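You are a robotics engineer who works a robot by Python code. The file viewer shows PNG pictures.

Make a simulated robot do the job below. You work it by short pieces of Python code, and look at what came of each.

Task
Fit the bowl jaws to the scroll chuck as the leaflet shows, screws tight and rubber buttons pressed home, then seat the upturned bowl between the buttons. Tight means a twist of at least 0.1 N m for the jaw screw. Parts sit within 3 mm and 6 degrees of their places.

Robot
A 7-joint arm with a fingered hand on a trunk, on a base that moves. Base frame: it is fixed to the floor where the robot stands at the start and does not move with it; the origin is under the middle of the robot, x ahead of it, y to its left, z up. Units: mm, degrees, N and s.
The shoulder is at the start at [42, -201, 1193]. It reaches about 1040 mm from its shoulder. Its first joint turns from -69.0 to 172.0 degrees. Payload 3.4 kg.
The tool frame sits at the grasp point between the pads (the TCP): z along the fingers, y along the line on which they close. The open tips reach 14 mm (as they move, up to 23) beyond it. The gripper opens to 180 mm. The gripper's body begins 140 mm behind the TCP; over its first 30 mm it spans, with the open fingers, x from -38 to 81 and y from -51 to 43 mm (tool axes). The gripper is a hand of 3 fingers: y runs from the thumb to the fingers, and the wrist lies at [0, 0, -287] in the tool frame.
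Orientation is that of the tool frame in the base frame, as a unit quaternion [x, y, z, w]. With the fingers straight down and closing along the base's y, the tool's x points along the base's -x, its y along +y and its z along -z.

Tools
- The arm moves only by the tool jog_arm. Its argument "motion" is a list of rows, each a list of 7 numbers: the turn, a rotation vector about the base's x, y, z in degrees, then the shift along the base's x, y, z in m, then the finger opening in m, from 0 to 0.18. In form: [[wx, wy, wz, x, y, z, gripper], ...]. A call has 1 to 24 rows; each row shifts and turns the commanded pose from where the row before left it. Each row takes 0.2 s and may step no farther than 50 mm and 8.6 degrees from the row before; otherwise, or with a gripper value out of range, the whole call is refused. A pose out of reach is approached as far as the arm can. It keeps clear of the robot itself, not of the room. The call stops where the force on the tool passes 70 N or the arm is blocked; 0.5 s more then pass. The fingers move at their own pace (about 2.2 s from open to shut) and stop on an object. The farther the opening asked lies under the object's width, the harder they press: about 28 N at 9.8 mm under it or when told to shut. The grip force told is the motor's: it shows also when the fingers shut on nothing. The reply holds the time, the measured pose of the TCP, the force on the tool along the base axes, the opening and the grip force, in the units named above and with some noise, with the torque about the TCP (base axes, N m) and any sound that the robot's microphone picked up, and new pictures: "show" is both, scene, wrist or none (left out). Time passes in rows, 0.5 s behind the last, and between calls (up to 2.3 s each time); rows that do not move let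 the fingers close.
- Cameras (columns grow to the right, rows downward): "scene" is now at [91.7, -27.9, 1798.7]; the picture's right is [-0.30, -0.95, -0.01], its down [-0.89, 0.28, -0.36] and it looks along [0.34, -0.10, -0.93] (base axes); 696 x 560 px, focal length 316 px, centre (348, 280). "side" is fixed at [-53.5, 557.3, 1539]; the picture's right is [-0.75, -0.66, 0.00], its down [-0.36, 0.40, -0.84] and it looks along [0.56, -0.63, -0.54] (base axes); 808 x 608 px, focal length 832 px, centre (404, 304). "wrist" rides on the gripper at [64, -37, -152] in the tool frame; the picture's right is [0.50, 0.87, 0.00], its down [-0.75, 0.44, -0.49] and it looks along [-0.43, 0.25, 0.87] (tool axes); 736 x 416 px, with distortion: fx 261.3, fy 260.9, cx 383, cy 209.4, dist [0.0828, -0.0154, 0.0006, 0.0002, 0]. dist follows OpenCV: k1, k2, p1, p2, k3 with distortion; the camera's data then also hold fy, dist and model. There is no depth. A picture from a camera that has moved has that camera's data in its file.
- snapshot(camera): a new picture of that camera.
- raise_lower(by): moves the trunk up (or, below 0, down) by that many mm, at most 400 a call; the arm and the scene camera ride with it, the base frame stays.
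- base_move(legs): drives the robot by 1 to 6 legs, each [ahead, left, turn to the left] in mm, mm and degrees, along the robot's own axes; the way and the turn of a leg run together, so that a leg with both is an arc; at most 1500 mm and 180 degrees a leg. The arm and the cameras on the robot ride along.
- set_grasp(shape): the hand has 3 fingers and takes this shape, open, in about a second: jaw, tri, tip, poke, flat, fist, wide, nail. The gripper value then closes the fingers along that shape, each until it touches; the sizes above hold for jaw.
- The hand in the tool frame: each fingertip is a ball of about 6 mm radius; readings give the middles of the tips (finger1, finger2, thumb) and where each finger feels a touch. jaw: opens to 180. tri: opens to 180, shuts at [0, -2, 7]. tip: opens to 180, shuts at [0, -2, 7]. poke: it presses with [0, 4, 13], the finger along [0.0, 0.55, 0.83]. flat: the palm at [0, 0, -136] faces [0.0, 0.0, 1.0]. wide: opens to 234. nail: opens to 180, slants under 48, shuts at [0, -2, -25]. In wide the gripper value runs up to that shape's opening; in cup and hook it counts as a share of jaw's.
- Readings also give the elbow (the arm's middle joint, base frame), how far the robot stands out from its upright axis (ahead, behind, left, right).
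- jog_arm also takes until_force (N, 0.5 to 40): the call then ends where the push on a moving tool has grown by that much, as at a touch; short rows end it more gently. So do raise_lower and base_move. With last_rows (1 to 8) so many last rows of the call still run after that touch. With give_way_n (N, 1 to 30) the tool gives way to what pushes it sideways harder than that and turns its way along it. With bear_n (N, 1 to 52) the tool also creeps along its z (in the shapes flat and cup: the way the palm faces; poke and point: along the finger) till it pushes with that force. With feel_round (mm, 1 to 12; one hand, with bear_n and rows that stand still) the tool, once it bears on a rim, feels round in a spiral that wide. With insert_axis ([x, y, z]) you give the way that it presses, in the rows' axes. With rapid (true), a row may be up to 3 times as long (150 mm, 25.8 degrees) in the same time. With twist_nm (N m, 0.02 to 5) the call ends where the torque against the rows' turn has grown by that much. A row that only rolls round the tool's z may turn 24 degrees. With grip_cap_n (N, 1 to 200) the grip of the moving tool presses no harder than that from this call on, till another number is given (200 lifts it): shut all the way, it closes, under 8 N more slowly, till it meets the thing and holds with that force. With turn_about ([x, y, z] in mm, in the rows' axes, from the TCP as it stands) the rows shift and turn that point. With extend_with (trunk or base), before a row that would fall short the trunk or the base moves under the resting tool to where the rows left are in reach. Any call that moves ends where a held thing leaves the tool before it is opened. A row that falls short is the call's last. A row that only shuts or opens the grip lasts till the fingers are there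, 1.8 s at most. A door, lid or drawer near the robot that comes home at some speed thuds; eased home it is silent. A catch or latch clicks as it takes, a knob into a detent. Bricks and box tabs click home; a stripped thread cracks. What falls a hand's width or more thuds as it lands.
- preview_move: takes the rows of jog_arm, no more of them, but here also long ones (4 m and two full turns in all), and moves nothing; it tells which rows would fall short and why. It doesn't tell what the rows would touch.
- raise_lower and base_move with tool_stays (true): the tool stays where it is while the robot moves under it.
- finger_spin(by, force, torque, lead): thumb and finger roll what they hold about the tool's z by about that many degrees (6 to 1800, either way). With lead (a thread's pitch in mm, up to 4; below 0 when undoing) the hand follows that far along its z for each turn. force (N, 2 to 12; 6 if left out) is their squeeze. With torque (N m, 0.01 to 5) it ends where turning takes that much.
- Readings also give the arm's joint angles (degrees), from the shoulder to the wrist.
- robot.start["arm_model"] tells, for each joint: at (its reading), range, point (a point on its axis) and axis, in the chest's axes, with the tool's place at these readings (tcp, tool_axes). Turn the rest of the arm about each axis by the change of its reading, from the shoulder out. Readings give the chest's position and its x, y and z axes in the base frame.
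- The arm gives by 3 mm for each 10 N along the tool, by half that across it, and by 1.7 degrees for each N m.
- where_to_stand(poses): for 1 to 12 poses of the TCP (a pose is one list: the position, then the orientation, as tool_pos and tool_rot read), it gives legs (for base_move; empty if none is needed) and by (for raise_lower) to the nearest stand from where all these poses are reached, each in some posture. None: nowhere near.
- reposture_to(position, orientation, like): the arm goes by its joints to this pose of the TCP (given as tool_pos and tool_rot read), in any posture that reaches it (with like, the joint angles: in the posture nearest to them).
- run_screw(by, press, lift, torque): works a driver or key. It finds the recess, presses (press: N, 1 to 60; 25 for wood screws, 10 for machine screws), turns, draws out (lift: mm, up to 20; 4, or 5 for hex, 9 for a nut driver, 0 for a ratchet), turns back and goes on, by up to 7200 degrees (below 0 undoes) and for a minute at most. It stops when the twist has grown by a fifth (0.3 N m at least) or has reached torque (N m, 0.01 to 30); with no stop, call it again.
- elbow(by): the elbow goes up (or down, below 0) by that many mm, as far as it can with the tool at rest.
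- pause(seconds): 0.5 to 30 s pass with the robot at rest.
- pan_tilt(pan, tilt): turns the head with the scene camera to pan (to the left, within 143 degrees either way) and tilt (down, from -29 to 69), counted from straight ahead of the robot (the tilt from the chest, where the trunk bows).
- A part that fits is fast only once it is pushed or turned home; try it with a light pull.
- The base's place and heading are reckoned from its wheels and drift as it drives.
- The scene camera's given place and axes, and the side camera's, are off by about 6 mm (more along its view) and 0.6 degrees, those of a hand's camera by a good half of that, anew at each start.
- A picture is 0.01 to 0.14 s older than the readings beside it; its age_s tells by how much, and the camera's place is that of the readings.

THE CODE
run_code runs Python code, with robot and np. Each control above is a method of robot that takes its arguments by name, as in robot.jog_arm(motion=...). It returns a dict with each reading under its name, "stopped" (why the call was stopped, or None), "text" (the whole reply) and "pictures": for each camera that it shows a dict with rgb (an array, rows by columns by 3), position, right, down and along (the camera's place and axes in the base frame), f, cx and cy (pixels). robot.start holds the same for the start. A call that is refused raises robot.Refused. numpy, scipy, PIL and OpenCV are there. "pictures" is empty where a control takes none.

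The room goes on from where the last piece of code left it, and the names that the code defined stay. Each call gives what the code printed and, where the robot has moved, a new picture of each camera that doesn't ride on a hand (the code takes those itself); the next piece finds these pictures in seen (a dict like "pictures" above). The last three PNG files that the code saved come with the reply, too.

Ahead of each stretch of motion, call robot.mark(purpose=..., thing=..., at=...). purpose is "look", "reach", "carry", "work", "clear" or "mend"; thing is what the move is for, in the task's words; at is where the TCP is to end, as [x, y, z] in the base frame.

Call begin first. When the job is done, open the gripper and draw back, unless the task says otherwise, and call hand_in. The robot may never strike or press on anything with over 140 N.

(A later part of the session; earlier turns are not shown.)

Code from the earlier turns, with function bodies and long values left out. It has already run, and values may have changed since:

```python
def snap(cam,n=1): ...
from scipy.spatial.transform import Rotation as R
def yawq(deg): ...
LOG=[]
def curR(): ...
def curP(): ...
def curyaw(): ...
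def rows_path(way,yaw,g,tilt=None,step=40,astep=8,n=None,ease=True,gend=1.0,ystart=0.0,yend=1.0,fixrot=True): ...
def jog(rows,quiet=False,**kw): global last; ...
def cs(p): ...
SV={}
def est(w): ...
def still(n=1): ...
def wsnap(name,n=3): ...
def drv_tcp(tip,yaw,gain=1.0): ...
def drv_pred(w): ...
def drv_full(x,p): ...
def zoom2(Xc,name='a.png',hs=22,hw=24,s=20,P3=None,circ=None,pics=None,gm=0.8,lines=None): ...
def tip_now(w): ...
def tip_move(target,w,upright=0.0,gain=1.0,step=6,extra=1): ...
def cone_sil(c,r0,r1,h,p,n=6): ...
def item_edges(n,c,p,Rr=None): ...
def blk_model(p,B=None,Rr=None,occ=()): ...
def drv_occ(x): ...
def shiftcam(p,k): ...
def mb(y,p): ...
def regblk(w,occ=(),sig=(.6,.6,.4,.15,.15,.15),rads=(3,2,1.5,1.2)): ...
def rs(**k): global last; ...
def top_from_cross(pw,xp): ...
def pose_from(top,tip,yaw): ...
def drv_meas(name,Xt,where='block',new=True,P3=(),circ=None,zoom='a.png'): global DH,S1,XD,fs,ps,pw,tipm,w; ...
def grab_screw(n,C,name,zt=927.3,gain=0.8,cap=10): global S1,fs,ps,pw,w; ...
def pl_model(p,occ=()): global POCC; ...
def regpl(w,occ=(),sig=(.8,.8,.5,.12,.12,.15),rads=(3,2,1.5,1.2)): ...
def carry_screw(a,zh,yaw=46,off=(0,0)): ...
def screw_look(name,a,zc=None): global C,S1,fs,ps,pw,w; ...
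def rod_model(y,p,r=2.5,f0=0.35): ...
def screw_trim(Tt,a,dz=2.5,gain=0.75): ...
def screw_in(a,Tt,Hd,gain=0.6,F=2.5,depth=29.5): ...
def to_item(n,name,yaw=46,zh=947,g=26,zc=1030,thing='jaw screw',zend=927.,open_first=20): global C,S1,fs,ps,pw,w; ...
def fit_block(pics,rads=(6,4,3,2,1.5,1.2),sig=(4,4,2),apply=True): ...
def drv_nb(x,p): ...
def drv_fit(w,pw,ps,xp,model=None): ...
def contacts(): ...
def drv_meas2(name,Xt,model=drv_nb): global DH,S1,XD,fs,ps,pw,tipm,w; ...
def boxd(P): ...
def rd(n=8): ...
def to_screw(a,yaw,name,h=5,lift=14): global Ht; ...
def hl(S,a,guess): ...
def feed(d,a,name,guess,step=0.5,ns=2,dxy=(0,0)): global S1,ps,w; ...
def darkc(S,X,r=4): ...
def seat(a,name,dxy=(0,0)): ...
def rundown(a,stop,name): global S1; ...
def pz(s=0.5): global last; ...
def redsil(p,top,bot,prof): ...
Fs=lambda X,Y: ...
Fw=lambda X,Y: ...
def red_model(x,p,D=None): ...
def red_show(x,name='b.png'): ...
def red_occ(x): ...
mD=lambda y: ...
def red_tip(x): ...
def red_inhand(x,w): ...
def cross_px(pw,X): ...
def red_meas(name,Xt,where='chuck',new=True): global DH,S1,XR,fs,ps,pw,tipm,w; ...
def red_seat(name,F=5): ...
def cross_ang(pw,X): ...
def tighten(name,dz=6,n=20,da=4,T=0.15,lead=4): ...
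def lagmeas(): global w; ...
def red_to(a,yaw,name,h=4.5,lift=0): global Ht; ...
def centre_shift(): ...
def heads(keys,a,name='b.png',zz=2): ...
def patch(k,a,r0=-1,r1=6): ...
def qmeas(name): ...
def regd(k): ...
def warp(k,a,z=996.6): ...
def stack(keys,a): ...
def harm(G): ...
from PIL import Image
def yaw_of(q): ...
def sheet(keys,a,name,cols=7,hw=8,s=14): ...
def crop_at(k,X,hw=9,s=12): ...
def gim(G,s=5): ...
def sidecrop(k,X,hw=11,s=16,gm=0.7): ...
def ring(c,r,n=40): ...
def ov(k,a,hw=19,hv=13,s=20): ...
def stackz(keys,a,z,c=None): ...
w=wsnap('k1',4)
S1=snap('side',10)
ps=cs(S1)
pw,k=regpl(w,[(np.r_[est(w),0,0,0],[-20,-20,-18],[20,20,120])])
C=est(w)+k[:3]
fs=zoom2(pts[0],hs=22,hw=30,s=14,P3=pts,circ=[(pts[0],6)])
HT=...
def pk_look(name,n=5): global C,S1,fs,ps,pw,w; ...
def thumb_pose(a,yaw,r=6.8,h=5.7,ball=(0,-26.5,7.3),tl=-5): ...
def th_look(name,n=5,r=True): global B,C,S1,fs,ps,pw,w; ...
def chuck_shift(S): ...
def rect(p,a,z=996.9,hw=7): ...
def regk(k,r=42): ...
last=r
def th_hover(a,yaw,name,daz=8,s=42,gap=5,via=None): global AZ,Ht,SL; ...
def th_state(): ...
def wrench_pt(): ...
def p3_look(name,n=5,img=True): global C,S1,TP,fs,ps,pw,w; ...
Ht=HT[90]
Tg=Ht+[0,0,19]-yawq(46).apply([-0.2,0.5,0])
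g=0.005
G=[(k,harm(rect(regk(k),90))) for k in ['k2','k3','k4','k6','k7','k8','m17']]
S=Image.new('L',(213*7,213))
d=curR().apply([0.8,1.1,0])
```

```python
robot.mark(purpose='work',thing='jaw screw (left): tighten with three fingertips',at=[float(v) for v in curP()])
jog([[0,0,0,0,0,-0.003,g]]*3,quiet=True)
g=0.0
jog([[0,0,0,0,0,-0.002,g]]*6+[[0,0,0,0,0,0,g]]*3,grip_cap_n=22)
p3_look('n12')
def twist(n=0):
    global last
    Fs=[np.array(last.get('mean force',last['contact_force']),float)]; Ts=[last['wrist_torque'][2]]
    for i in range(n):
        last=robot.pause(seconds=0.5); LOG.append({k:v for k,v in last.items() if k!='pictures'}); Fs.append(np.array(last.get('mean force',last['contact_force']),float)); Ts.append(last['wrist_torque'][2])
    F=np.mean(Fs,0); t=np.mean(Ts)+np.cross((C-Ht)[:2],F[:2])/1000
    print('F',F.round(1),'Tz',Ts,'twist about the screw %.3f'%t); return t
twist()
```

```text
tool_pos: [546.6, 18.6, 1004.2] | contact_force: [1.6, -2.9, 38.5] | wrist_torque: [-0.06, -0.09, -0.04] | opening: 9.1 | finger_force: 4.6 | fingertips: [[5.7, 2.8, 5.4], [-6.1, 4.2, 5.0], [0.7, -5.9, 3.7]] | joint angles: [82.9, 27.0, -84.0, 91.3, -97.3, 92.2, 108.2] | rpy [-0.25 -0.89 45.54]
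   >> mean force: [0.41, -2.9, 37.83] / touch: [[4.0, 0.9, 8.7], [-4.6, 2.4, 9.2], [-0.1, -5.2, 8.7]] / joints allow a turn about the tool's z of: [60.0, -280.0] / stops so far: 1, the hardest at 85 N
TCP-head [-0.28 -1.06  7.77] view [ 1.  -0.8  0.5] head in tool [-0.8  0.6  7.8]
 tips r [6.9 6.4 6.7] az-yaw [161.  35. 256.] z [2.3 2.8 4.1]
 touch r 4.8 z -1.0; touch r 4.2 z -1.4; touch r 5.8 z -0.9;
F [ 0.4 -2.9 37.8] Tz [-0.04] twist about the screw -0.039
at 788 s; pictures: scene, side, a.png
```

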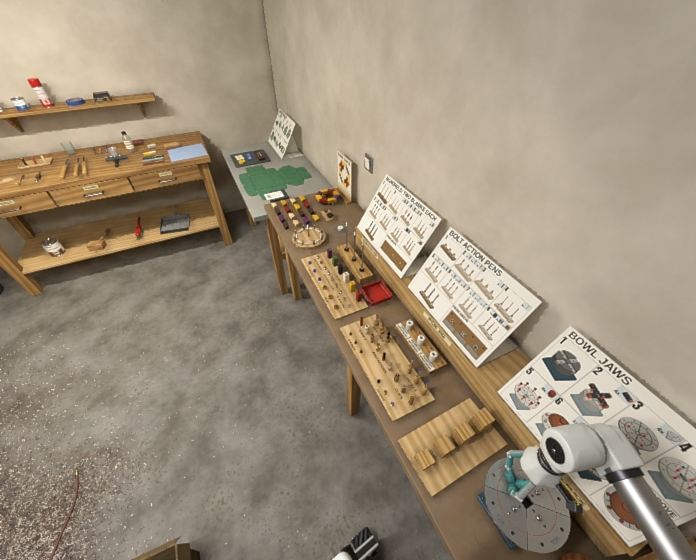

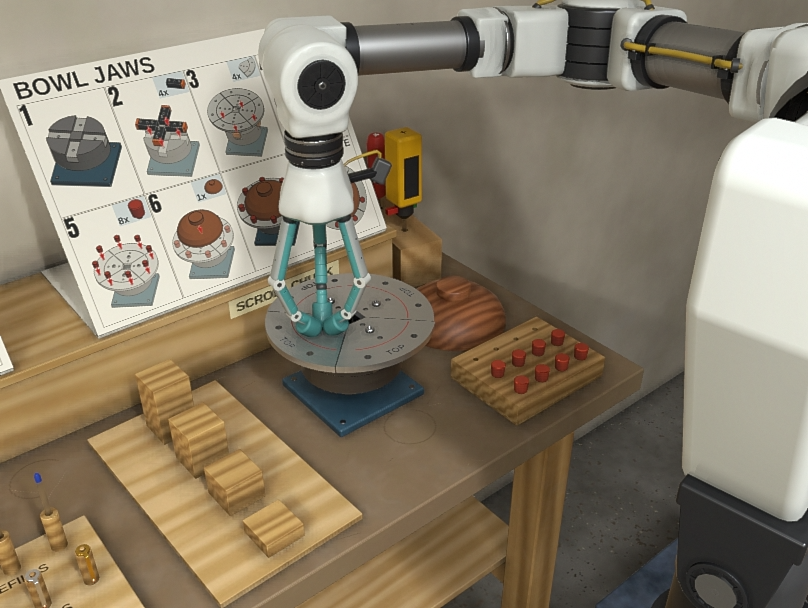

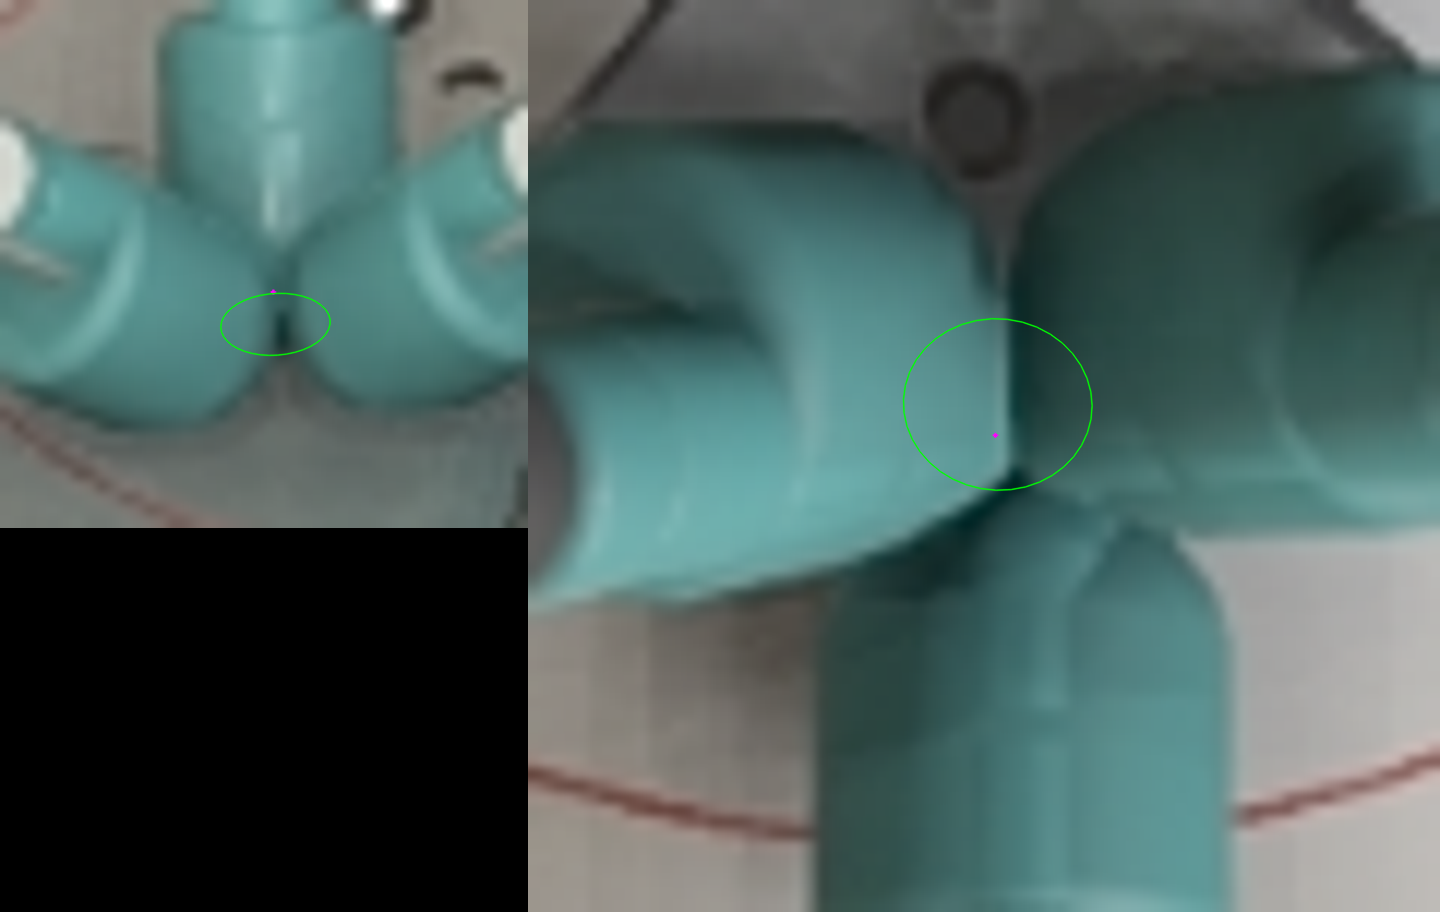

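```python
def turn_lead(da,lead,n,dz=0,T=0.3):
    y=curyaw(); rows=[]; cum=np.zeros(3); ta=Ht-C
    for i in range(n):
        a_=np.radians(y+da*(i+1)/n+180); new=np.array([np.cos(a_),np.sin(a_),0])*(LEAD[0]+lead*(i+1)/n)
        a0=np.radians(y+da*i/n+180); old=np.array([np.cos(a0),np.sin(a0),0])*(LEAD[0]+lead*i/n)
        d=new-old; rows.append([0,0,da/n,d[0]/1000,d[1]/1000,-dz/n/1000,g])
    LEAD[0]+=lead
    jog(rows+still(3),turn_about=[float(v) for v in ta])
LEAD=[0.]
turn_lead(-40,5,8,dz=3)
p3_look('n13'); twist(2)
```

```text
tool_pos: [545.4, 19.4, 1005.4] | contact_force: [9.6, -1.1, 45.2] | wrist_torque: [-0.04, -0.14, 0.01] | opening: 11.2 | finger_force: 12.8 | fingertips: [[5.9, 0.8, 4.4], [-5.4, 5.7, 4.9], [0.1, -4.8, 4.1]] | joint angles: [81.5, 26.9, -82.1, 92.0, -99.1, 93.5, 148.5] | rpy [ 0.04 -1.38  5.84]
   >> mean force: [9.76, -1.5, 45.57] / touch: [[3.3, 0.8, 7.7], [-4.3, 3.5, 10.1], [-0.5, -5.4, 8.8]] / joints allow a turn about the tool's z of: [20.0, -320.0] / stops so far: 1, the hardest at 85 N
TCP-head [-0.01 -0.02  7.99] view [ 2.  -0.3 -0.3] head in tool [0.2 0.  8. ]
 tips r [5.9 7.9 4.8] az-yaw [172.  46. 270.] z [3.4 3.2 3.9]
 touch r 3.2 z 0.2; touch r 5.7 z -2.0; touch r 5.5 z -0.8;
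F [10.  -0.9 44.8] Tz [0.01, 0.04, 0.04] twist about the screw 0.030
at 792 s; pictures: scene, side, a.png
```

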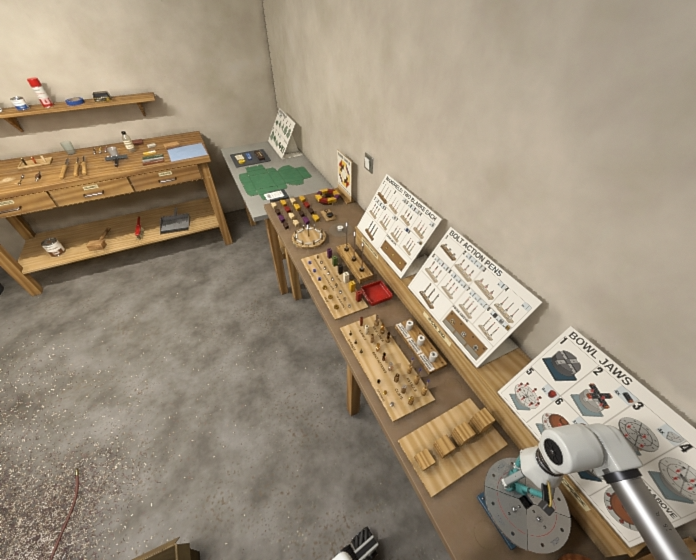

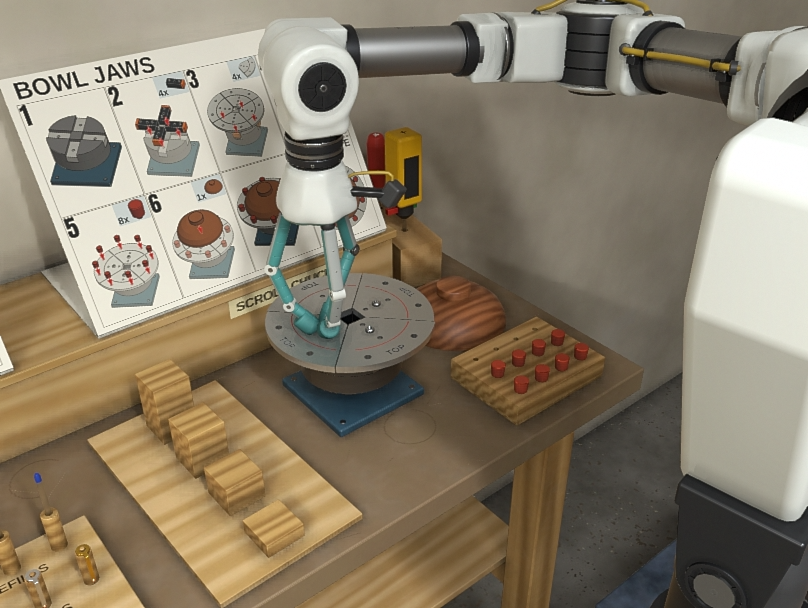

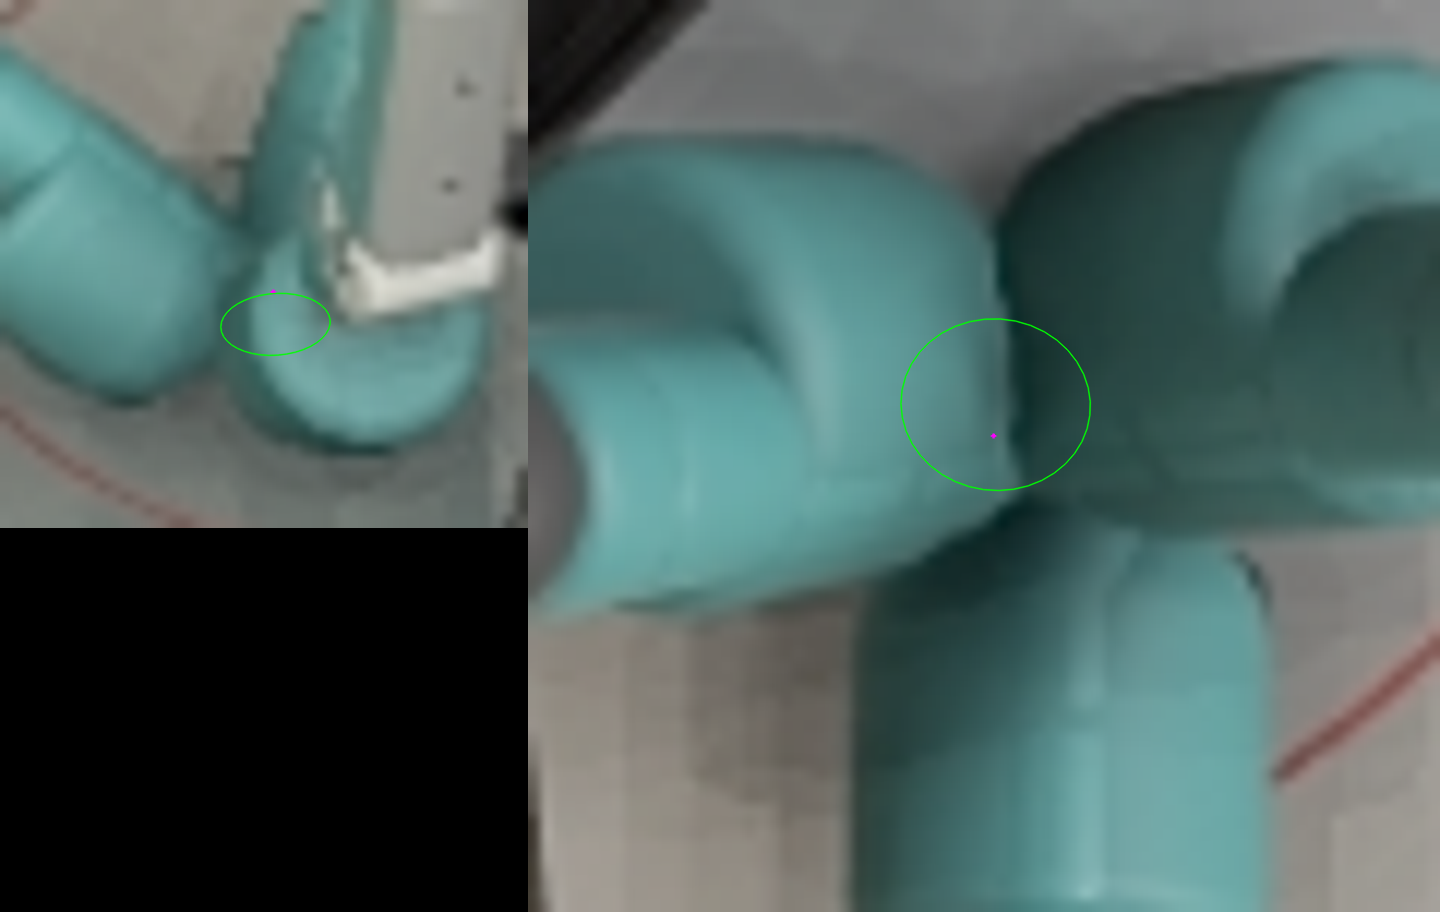

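```python
turn_lead(60,7.5,10,dz=2)
p3_look('n14'); twist(2)
```

```text
tool_pos: [544.8, 16.9, 1003.5] | contact_force: [7.4, 14.4, 45.0] | wrist_torque: [0.18, -0.09, 0.01] | opening: 12.0 | finger_force: 22.3 | fingertips: [[2.8, 2.1, 3.3], [-7.1, 2.4, 4.5], [0.1, -4.8, 4.1]] | joint angles: [82.5, 29.1, -83.7, 93.5, -97.4, 90.7, 88.0] | rpy [-0.73 -1.98 65.77]
   >> mean force: [8.56, 12.91, 45.42] / touch: [-, [-6.3, 1.9, 9.1], [-0.7, -4.0, 7.7]] / joints allow a turn about the tool's z of: [80.0, -260.0] / stops so far: 1, the hardest at 85 N
TCP-head [-2.75 -1.58  6.76] view [0.5 0.  0.1] head in tool [-2.3 -1.8  6.9]
 tips r [6.6 6.3 3.9] az-yaw [143.  42. 230.] z [3.3 2.5 2.7]
 no touch; touch r 5.4 z -2.1; touch r 2.8 z -0.9;
F [ 8.3 13.  45.4] Tz [0.01, 0.01, 0.02] twist about the screw -0.009
at 796 s; pictures: scene, side, a.png
```

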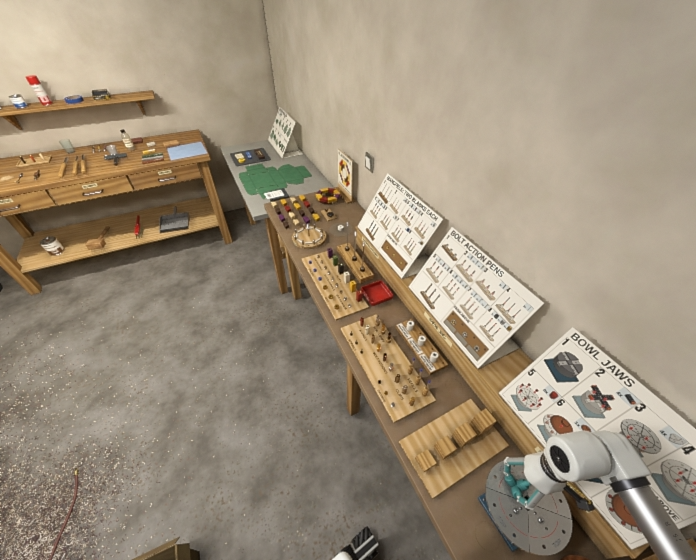

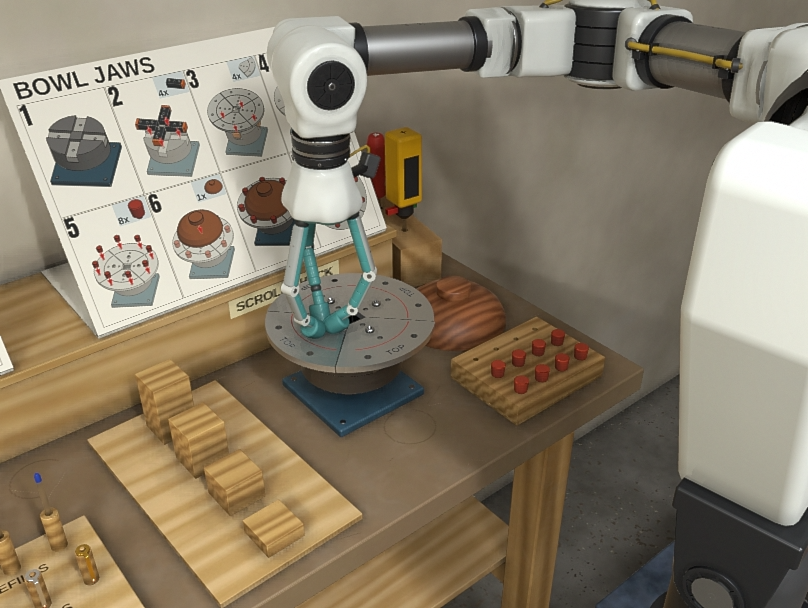

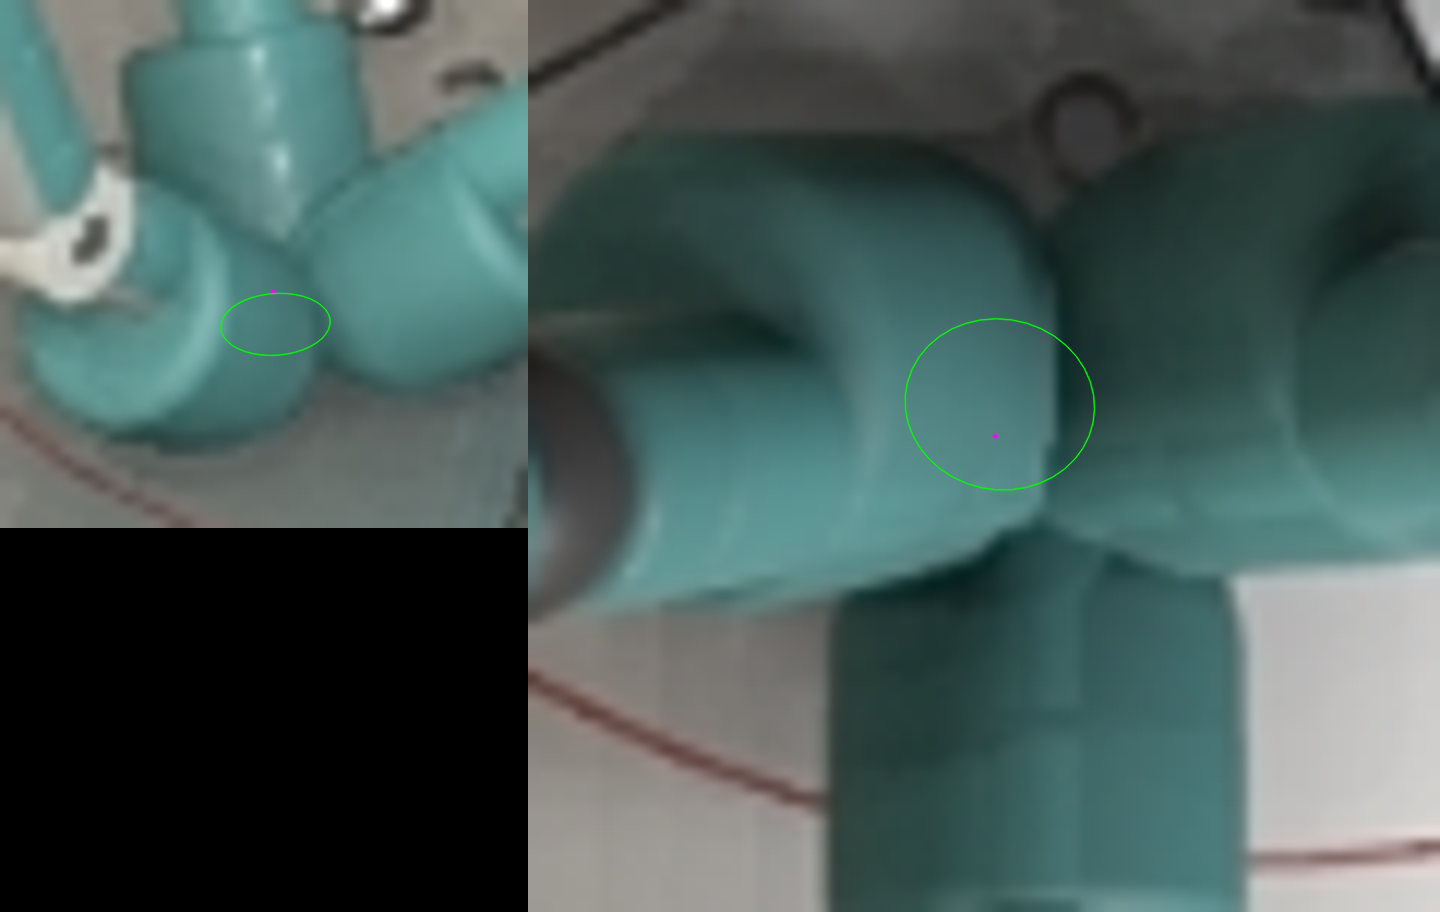

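```python
BALL=np.array([-0.1,-26.3,7.1]); TL=-6
def th_hover(a,yaw,name,daz=18,r=6.2,back=5,h=10,via=None,pre=None,**kw):
    """thumb over the head's edge, drawn back so that the camera sees the cross"""
    global Ht,AZ,BC
    Ht=HT[a]; AZ=np.radians(yaw+270+daz); er=np.array([np.cos(AZ),np.sin(AZ),0]); ey=np.array([np.cos(np.radians(yaw+270)),np.sin(np.radians(yaw+270)),0])
    BC=Ht+er*r+[0,0,6.0]; Bh=BC+ey*back+[0,0,h-6]
    Rt=yawq(yaw)*R.from_euler('x',TL,degrees=True); Tg=Bh-Rt.apply(BALL)
    robot.mark(purpose='reach',thing='edge of the jaw screw head, with the thumb',at=[float(v) for v in BC-Rt.apply(BALL)])
    jog(rows_path((via or [])+[Tg],yaw,40,tilt=Rt*yawq(yaw).inv(),step=10,astep=8.3,gend=0.5)+[[0,0,0,0,0,0,0.04]],quiet=True,**kw)
    th_look(name,n=8); print('cross',harm(rect(pw,a)))
F=np.array(last['mean force'] if 'mean force' in last else last['contact_force']); d1=np.array([F[0]/1.5,F[1]/1.5,F[2]/1.9+6])
robot.mark(purpose='clear',thing='jaw screw (left)',at=[float(v) for v in curP()+[0,0,10]])
g=0.016
jog([[0,0,0,*map(float,d1/4000),g]]*4,quiet=True,grip_cap_n=200)
g=0.040
th_hover(90,70,'n15',via=[curP()+[0,0,6]],back=7)
gim(rect(pw,90)*0.8).save('b.png')
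```

```text
TCP [ 536.99   25.37 1014.13] ball-head [13.32 -2.22  5.9 ] r 13.5 az -9.5 view [-0.02  0.18 -1.09  0.03 -0.    0.15]
cross (np.float64(-11.9), np.float64(0.037))
at 798 s; pictures: scene, side, a.png, b.png
```

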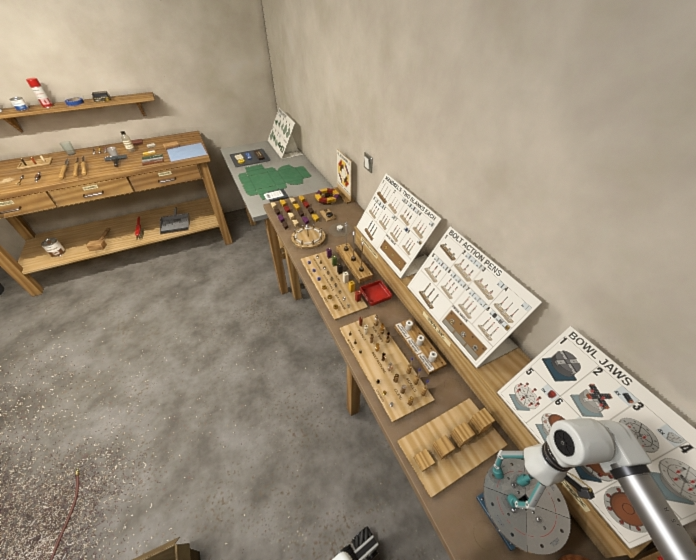

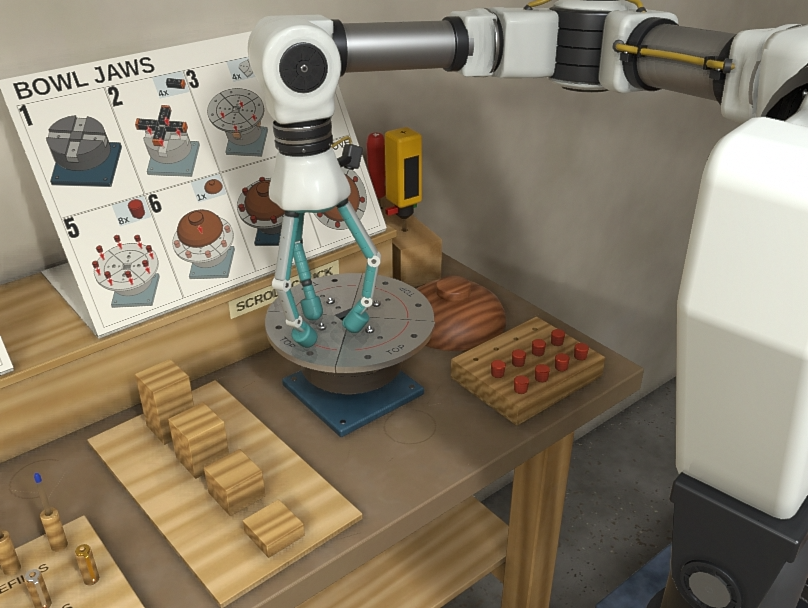

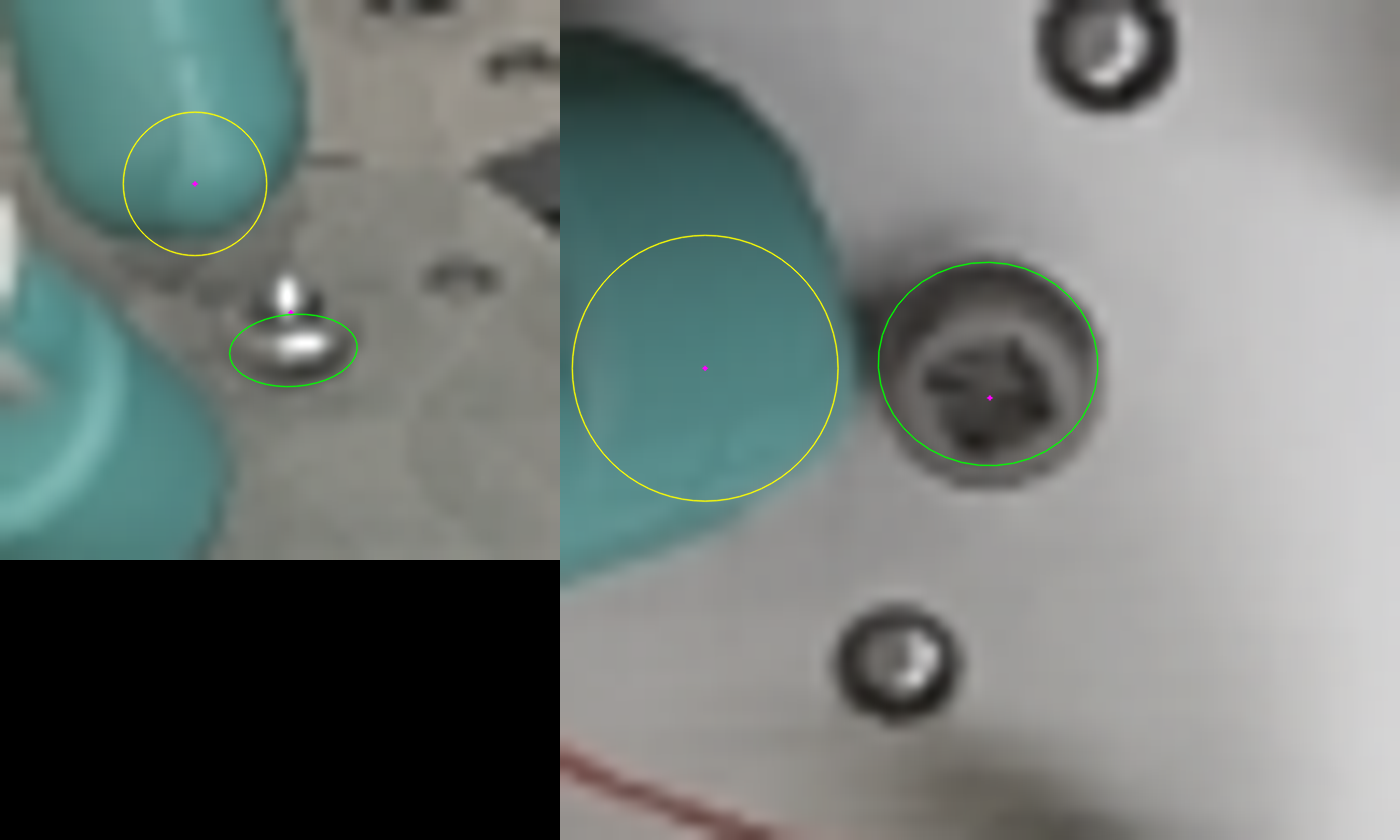

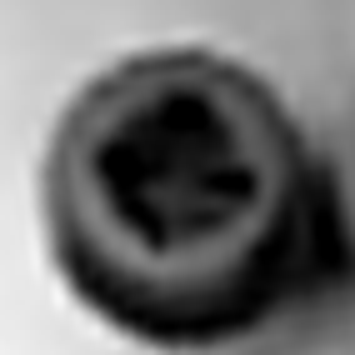

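```python
KK=np.array([1.55,1.35,1.9])
def th_land(name,daz=8,r=6.3,Fz=30,Fr=5):
    global AZ,BC
    AZ=np.radians(curyaw()+270+daz); er=np.array([np.cos(AZ),np.sin(AZ),0]); BC=Ht+er*r+[0,0,6.0]
    Bn=C+curR().apply(BALL); d=BC+[0,0,3]-Bn
    robot.mark(purpose='work',thing='jaw screw: tighten by rubbing the edge of its head',at=[float(v) for v in curP()+BC-Bn])
    up=max(0,d[2])
    rows=([[0,0,0,d[0]*.15/1000,d[1]*.15/1000,up/1000,g]] if up>1 else [])
    rest=d-(np.r_[d[:2]*.15,up] if up>1 else 0)
    jog(rows+[[0,0,0,*map(float,rest*0.92/2000),g]]*2+still(1),quiet=True)
    th_look(name+'a'); Bn=C+curR().apply(BALL); e=BC-Bn; print('error',e)
    d2=np.r_[-er[:2]*Fr/1.5,-Fz/1.9]
    jog([[0,0,0,e[0]*.8/1000,e[1]*.8/1000,e[2]*.4/1000,g],[0,0,0,0,0,e[2]*.6/1000,g]]+[[0,0,0,0,0,d2[2]/5000,g]]+[[0,0,0,d2[0]/4000,d2[1]/4000,d2[2]/5000,g]]*4+still(3))
    th_look(name); st=th_state(); wrench_pt(); return st
st=th_land('n16')
```

```text
TCP [ 529.88   25.47 1016.97] ball-head [ 6.2  -2.2   8.78] r 6.58 az -19.6 view [ 0.64  0.21 -1.01  0.   -0.14  0.17]
error [ 0.18  0.92 -3.81]
tool_pos: [531.2, 27.4, 1007.9] | contact_force: [5.8, -3.4, 21.2] | wrist_torque: [-0.25, -0.61, -0.04] | opening: 41.4 | finger_force: 0.1 | fingertips: [[23.2, 12.7, 7.6], [-23.6, 13.5, 8.8], [0.3, -26.1, 5.6]] | joint angles: [82.7, 26.4, -84.1, 89.8, -92.5, 93.0, 83.4] | rpy [ 4.64 -0.16 69.7 ]
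   >> mean force: [5.47, -3.04, 20.6] / touch: [-, -, [1.2, -27.1, 11.8]] / joints allow a turn about the tool's z of: [90.0, -250.0] / stops so far: 1, the hardest at 85 N
TCP [ 531.23   27.13 1007.95] ball-head [ 7.3  -1.    2.85] r 7.37 az -7.8 view [-0.14 -0.17 -0.44 -0.01 -0.03  0.19]
on screw: cw -2.3 inward 5.8 down 20.6 | force slope 16, contact slope by r 38 by z 52 | total 21.5
contact by wrench [ 9.1 -1.9] r 9.3 az -12 | twist: by contact -0.018, by Tz -0.031
at 801 s; pictures: scene, side, a.png
```

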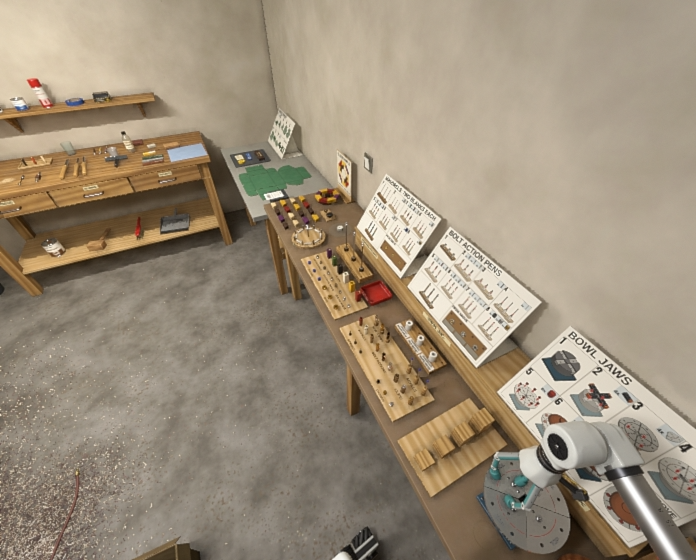

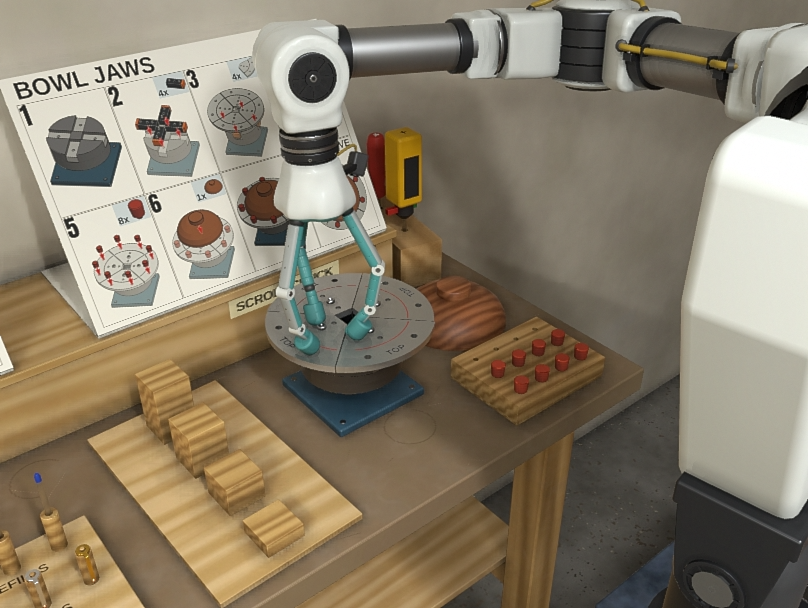

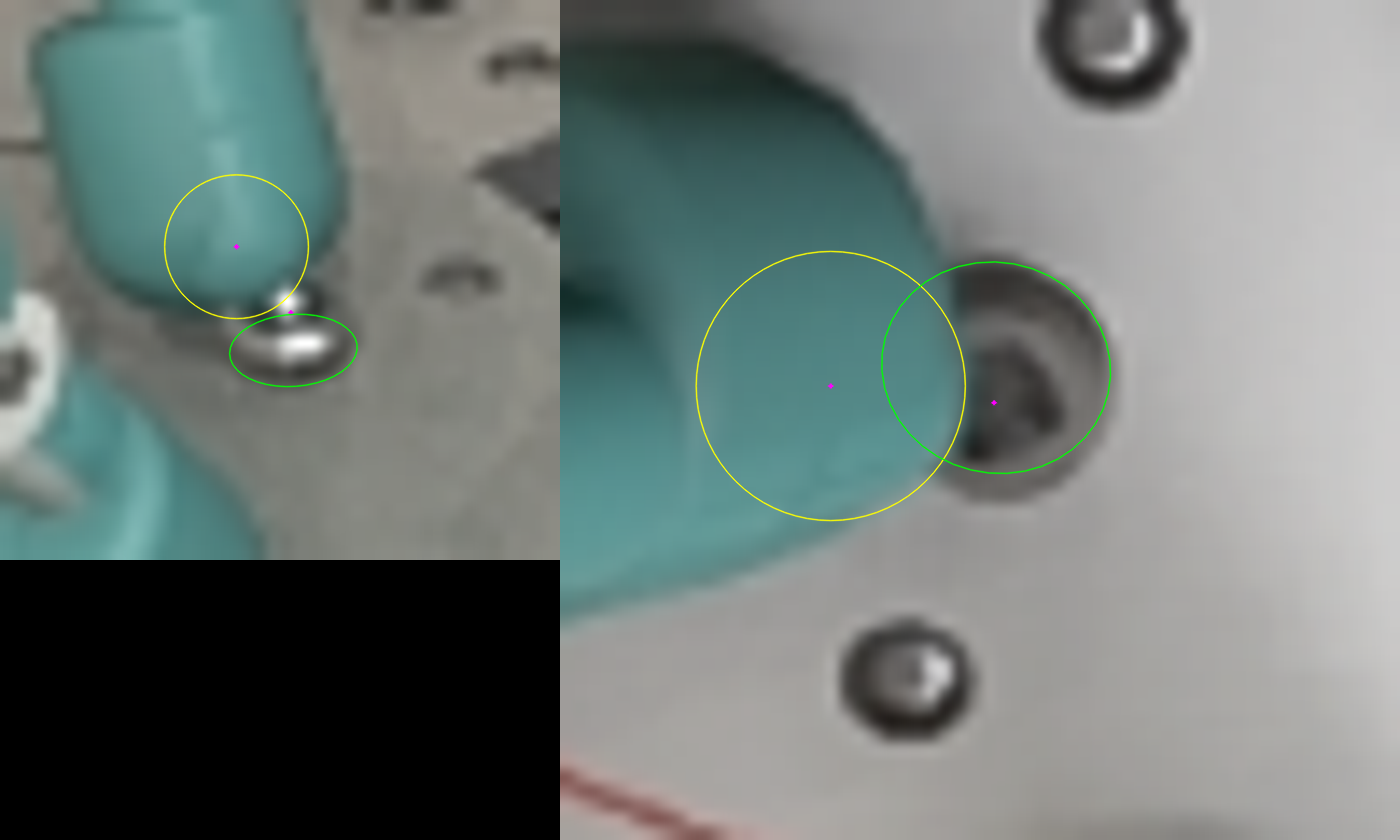

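```python
az=np.radians(-8); er=np.array([np.cos(az),np.sin(az),0])
F=np.array(last['mean force']); un=np.array([F[0]/1.5,F[1]/1.4,F[2]/1.9+4.5])
jog([[0,0,0,*map(float,un/3000),g]]*3+[[0,0,0,*map(float,-er*2.6/1000),g]]+still(1),quiet=True)
th_look('n17'); print(C+curR().apply(BALL)-Ht)
```

```text
TCP [ 529.58   26.18 1013.23] ball-head [ 5.58 -2.21  5.49] r 6.0 az -21.6 view [ 0.04 -0.15  1.02 -0.04 -0.11  0.17]
[ 5.7 -1.5  6.1]
at 802 s; pictures: scene, side, a.png
```

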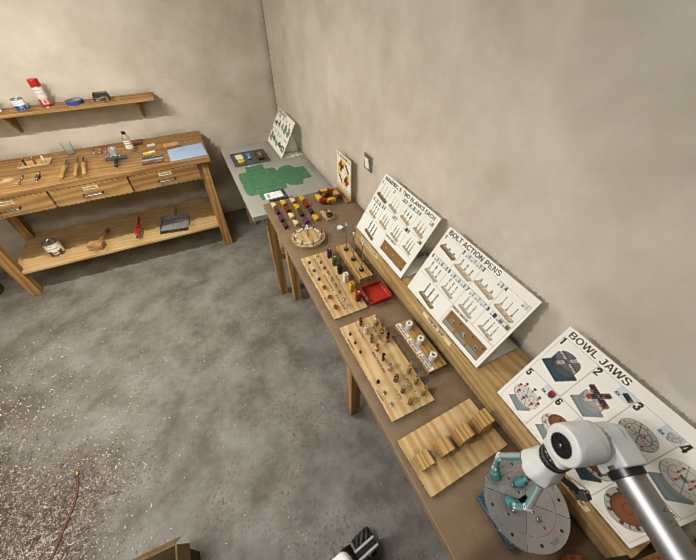

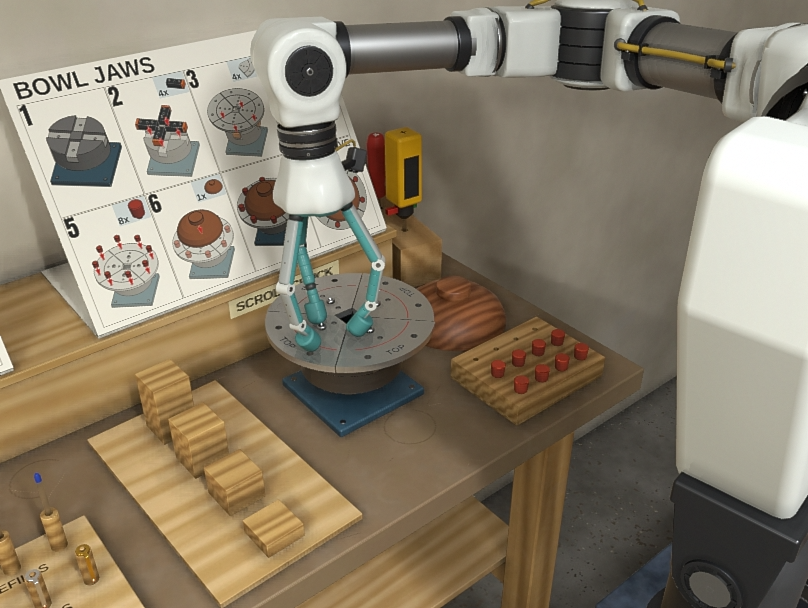

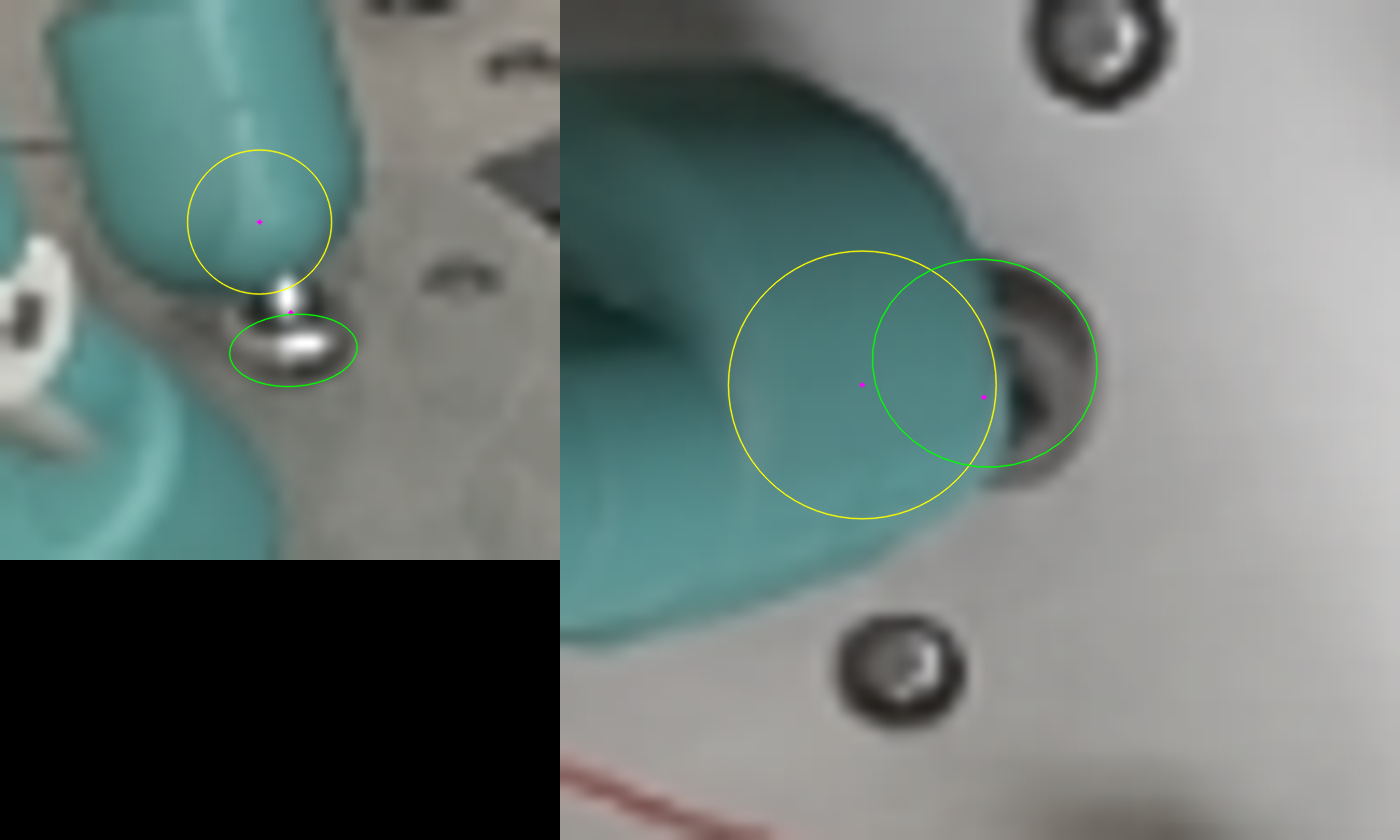

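```python
d=np.array([-1.3,0.9,0]); d2=np.r_[-er[:2]*6/1.5,-20.]
jog([[0,0,0,d[0]/1000,d[1]/1000,0.001,g],[0,0,0,0,0,-0.0015,g],[0,0,0,0,0,-0.002,g]]+[[0,0,0,*map(float,d2/5000),g]]*5+still(3))
th_look('n18'); st=th_state(); wrench_pt()
```

```text
tool_pos: [529.8, 25.2, 1010.9] | contact_force: [5.0, -4.0, 41.8] | wrist_torque: [-0.41, -1.03, -0.05] | opening: 37.7 | finger_force: 0.0 | fingertips: [[23.2, 12.7, 7.6], [-23.6, 13.5, 8.8], [0.2, -25.8, 7.3]] | joint angles: [82.8, 26.7, -83.9, 90.9, -93.2, 92.8, 84.1] | rpy [ 3.55 -0.52 69.78]
   >> mean force: [6.4, -3.86, 39.29] / touch: [-, -, [0.4, -25.0, 12.8]] / joints allow a turn about the tool's z of: [90.0, -250.0] / stops so far: 1, the hardest at 85 N
TCP [ 529.29   25.62 1011.08] ball-head [ 5.19 -2.24  4.79] r 5.65 az -23.3 view [-0.29  0.26  0.27  0.07 -0.05  0.2 ]
on screw: cw -1.0 inward 7.4 down 39.3 | force slope 11, contact slope by r 24 by z 33 | total 40.0
contact by wrench [ 4.4 -1.8] r 4.8 az -22 | twist: by contact -0.005, by Tz -0.009
at 805 s; pictures: scene, side, a.png
```

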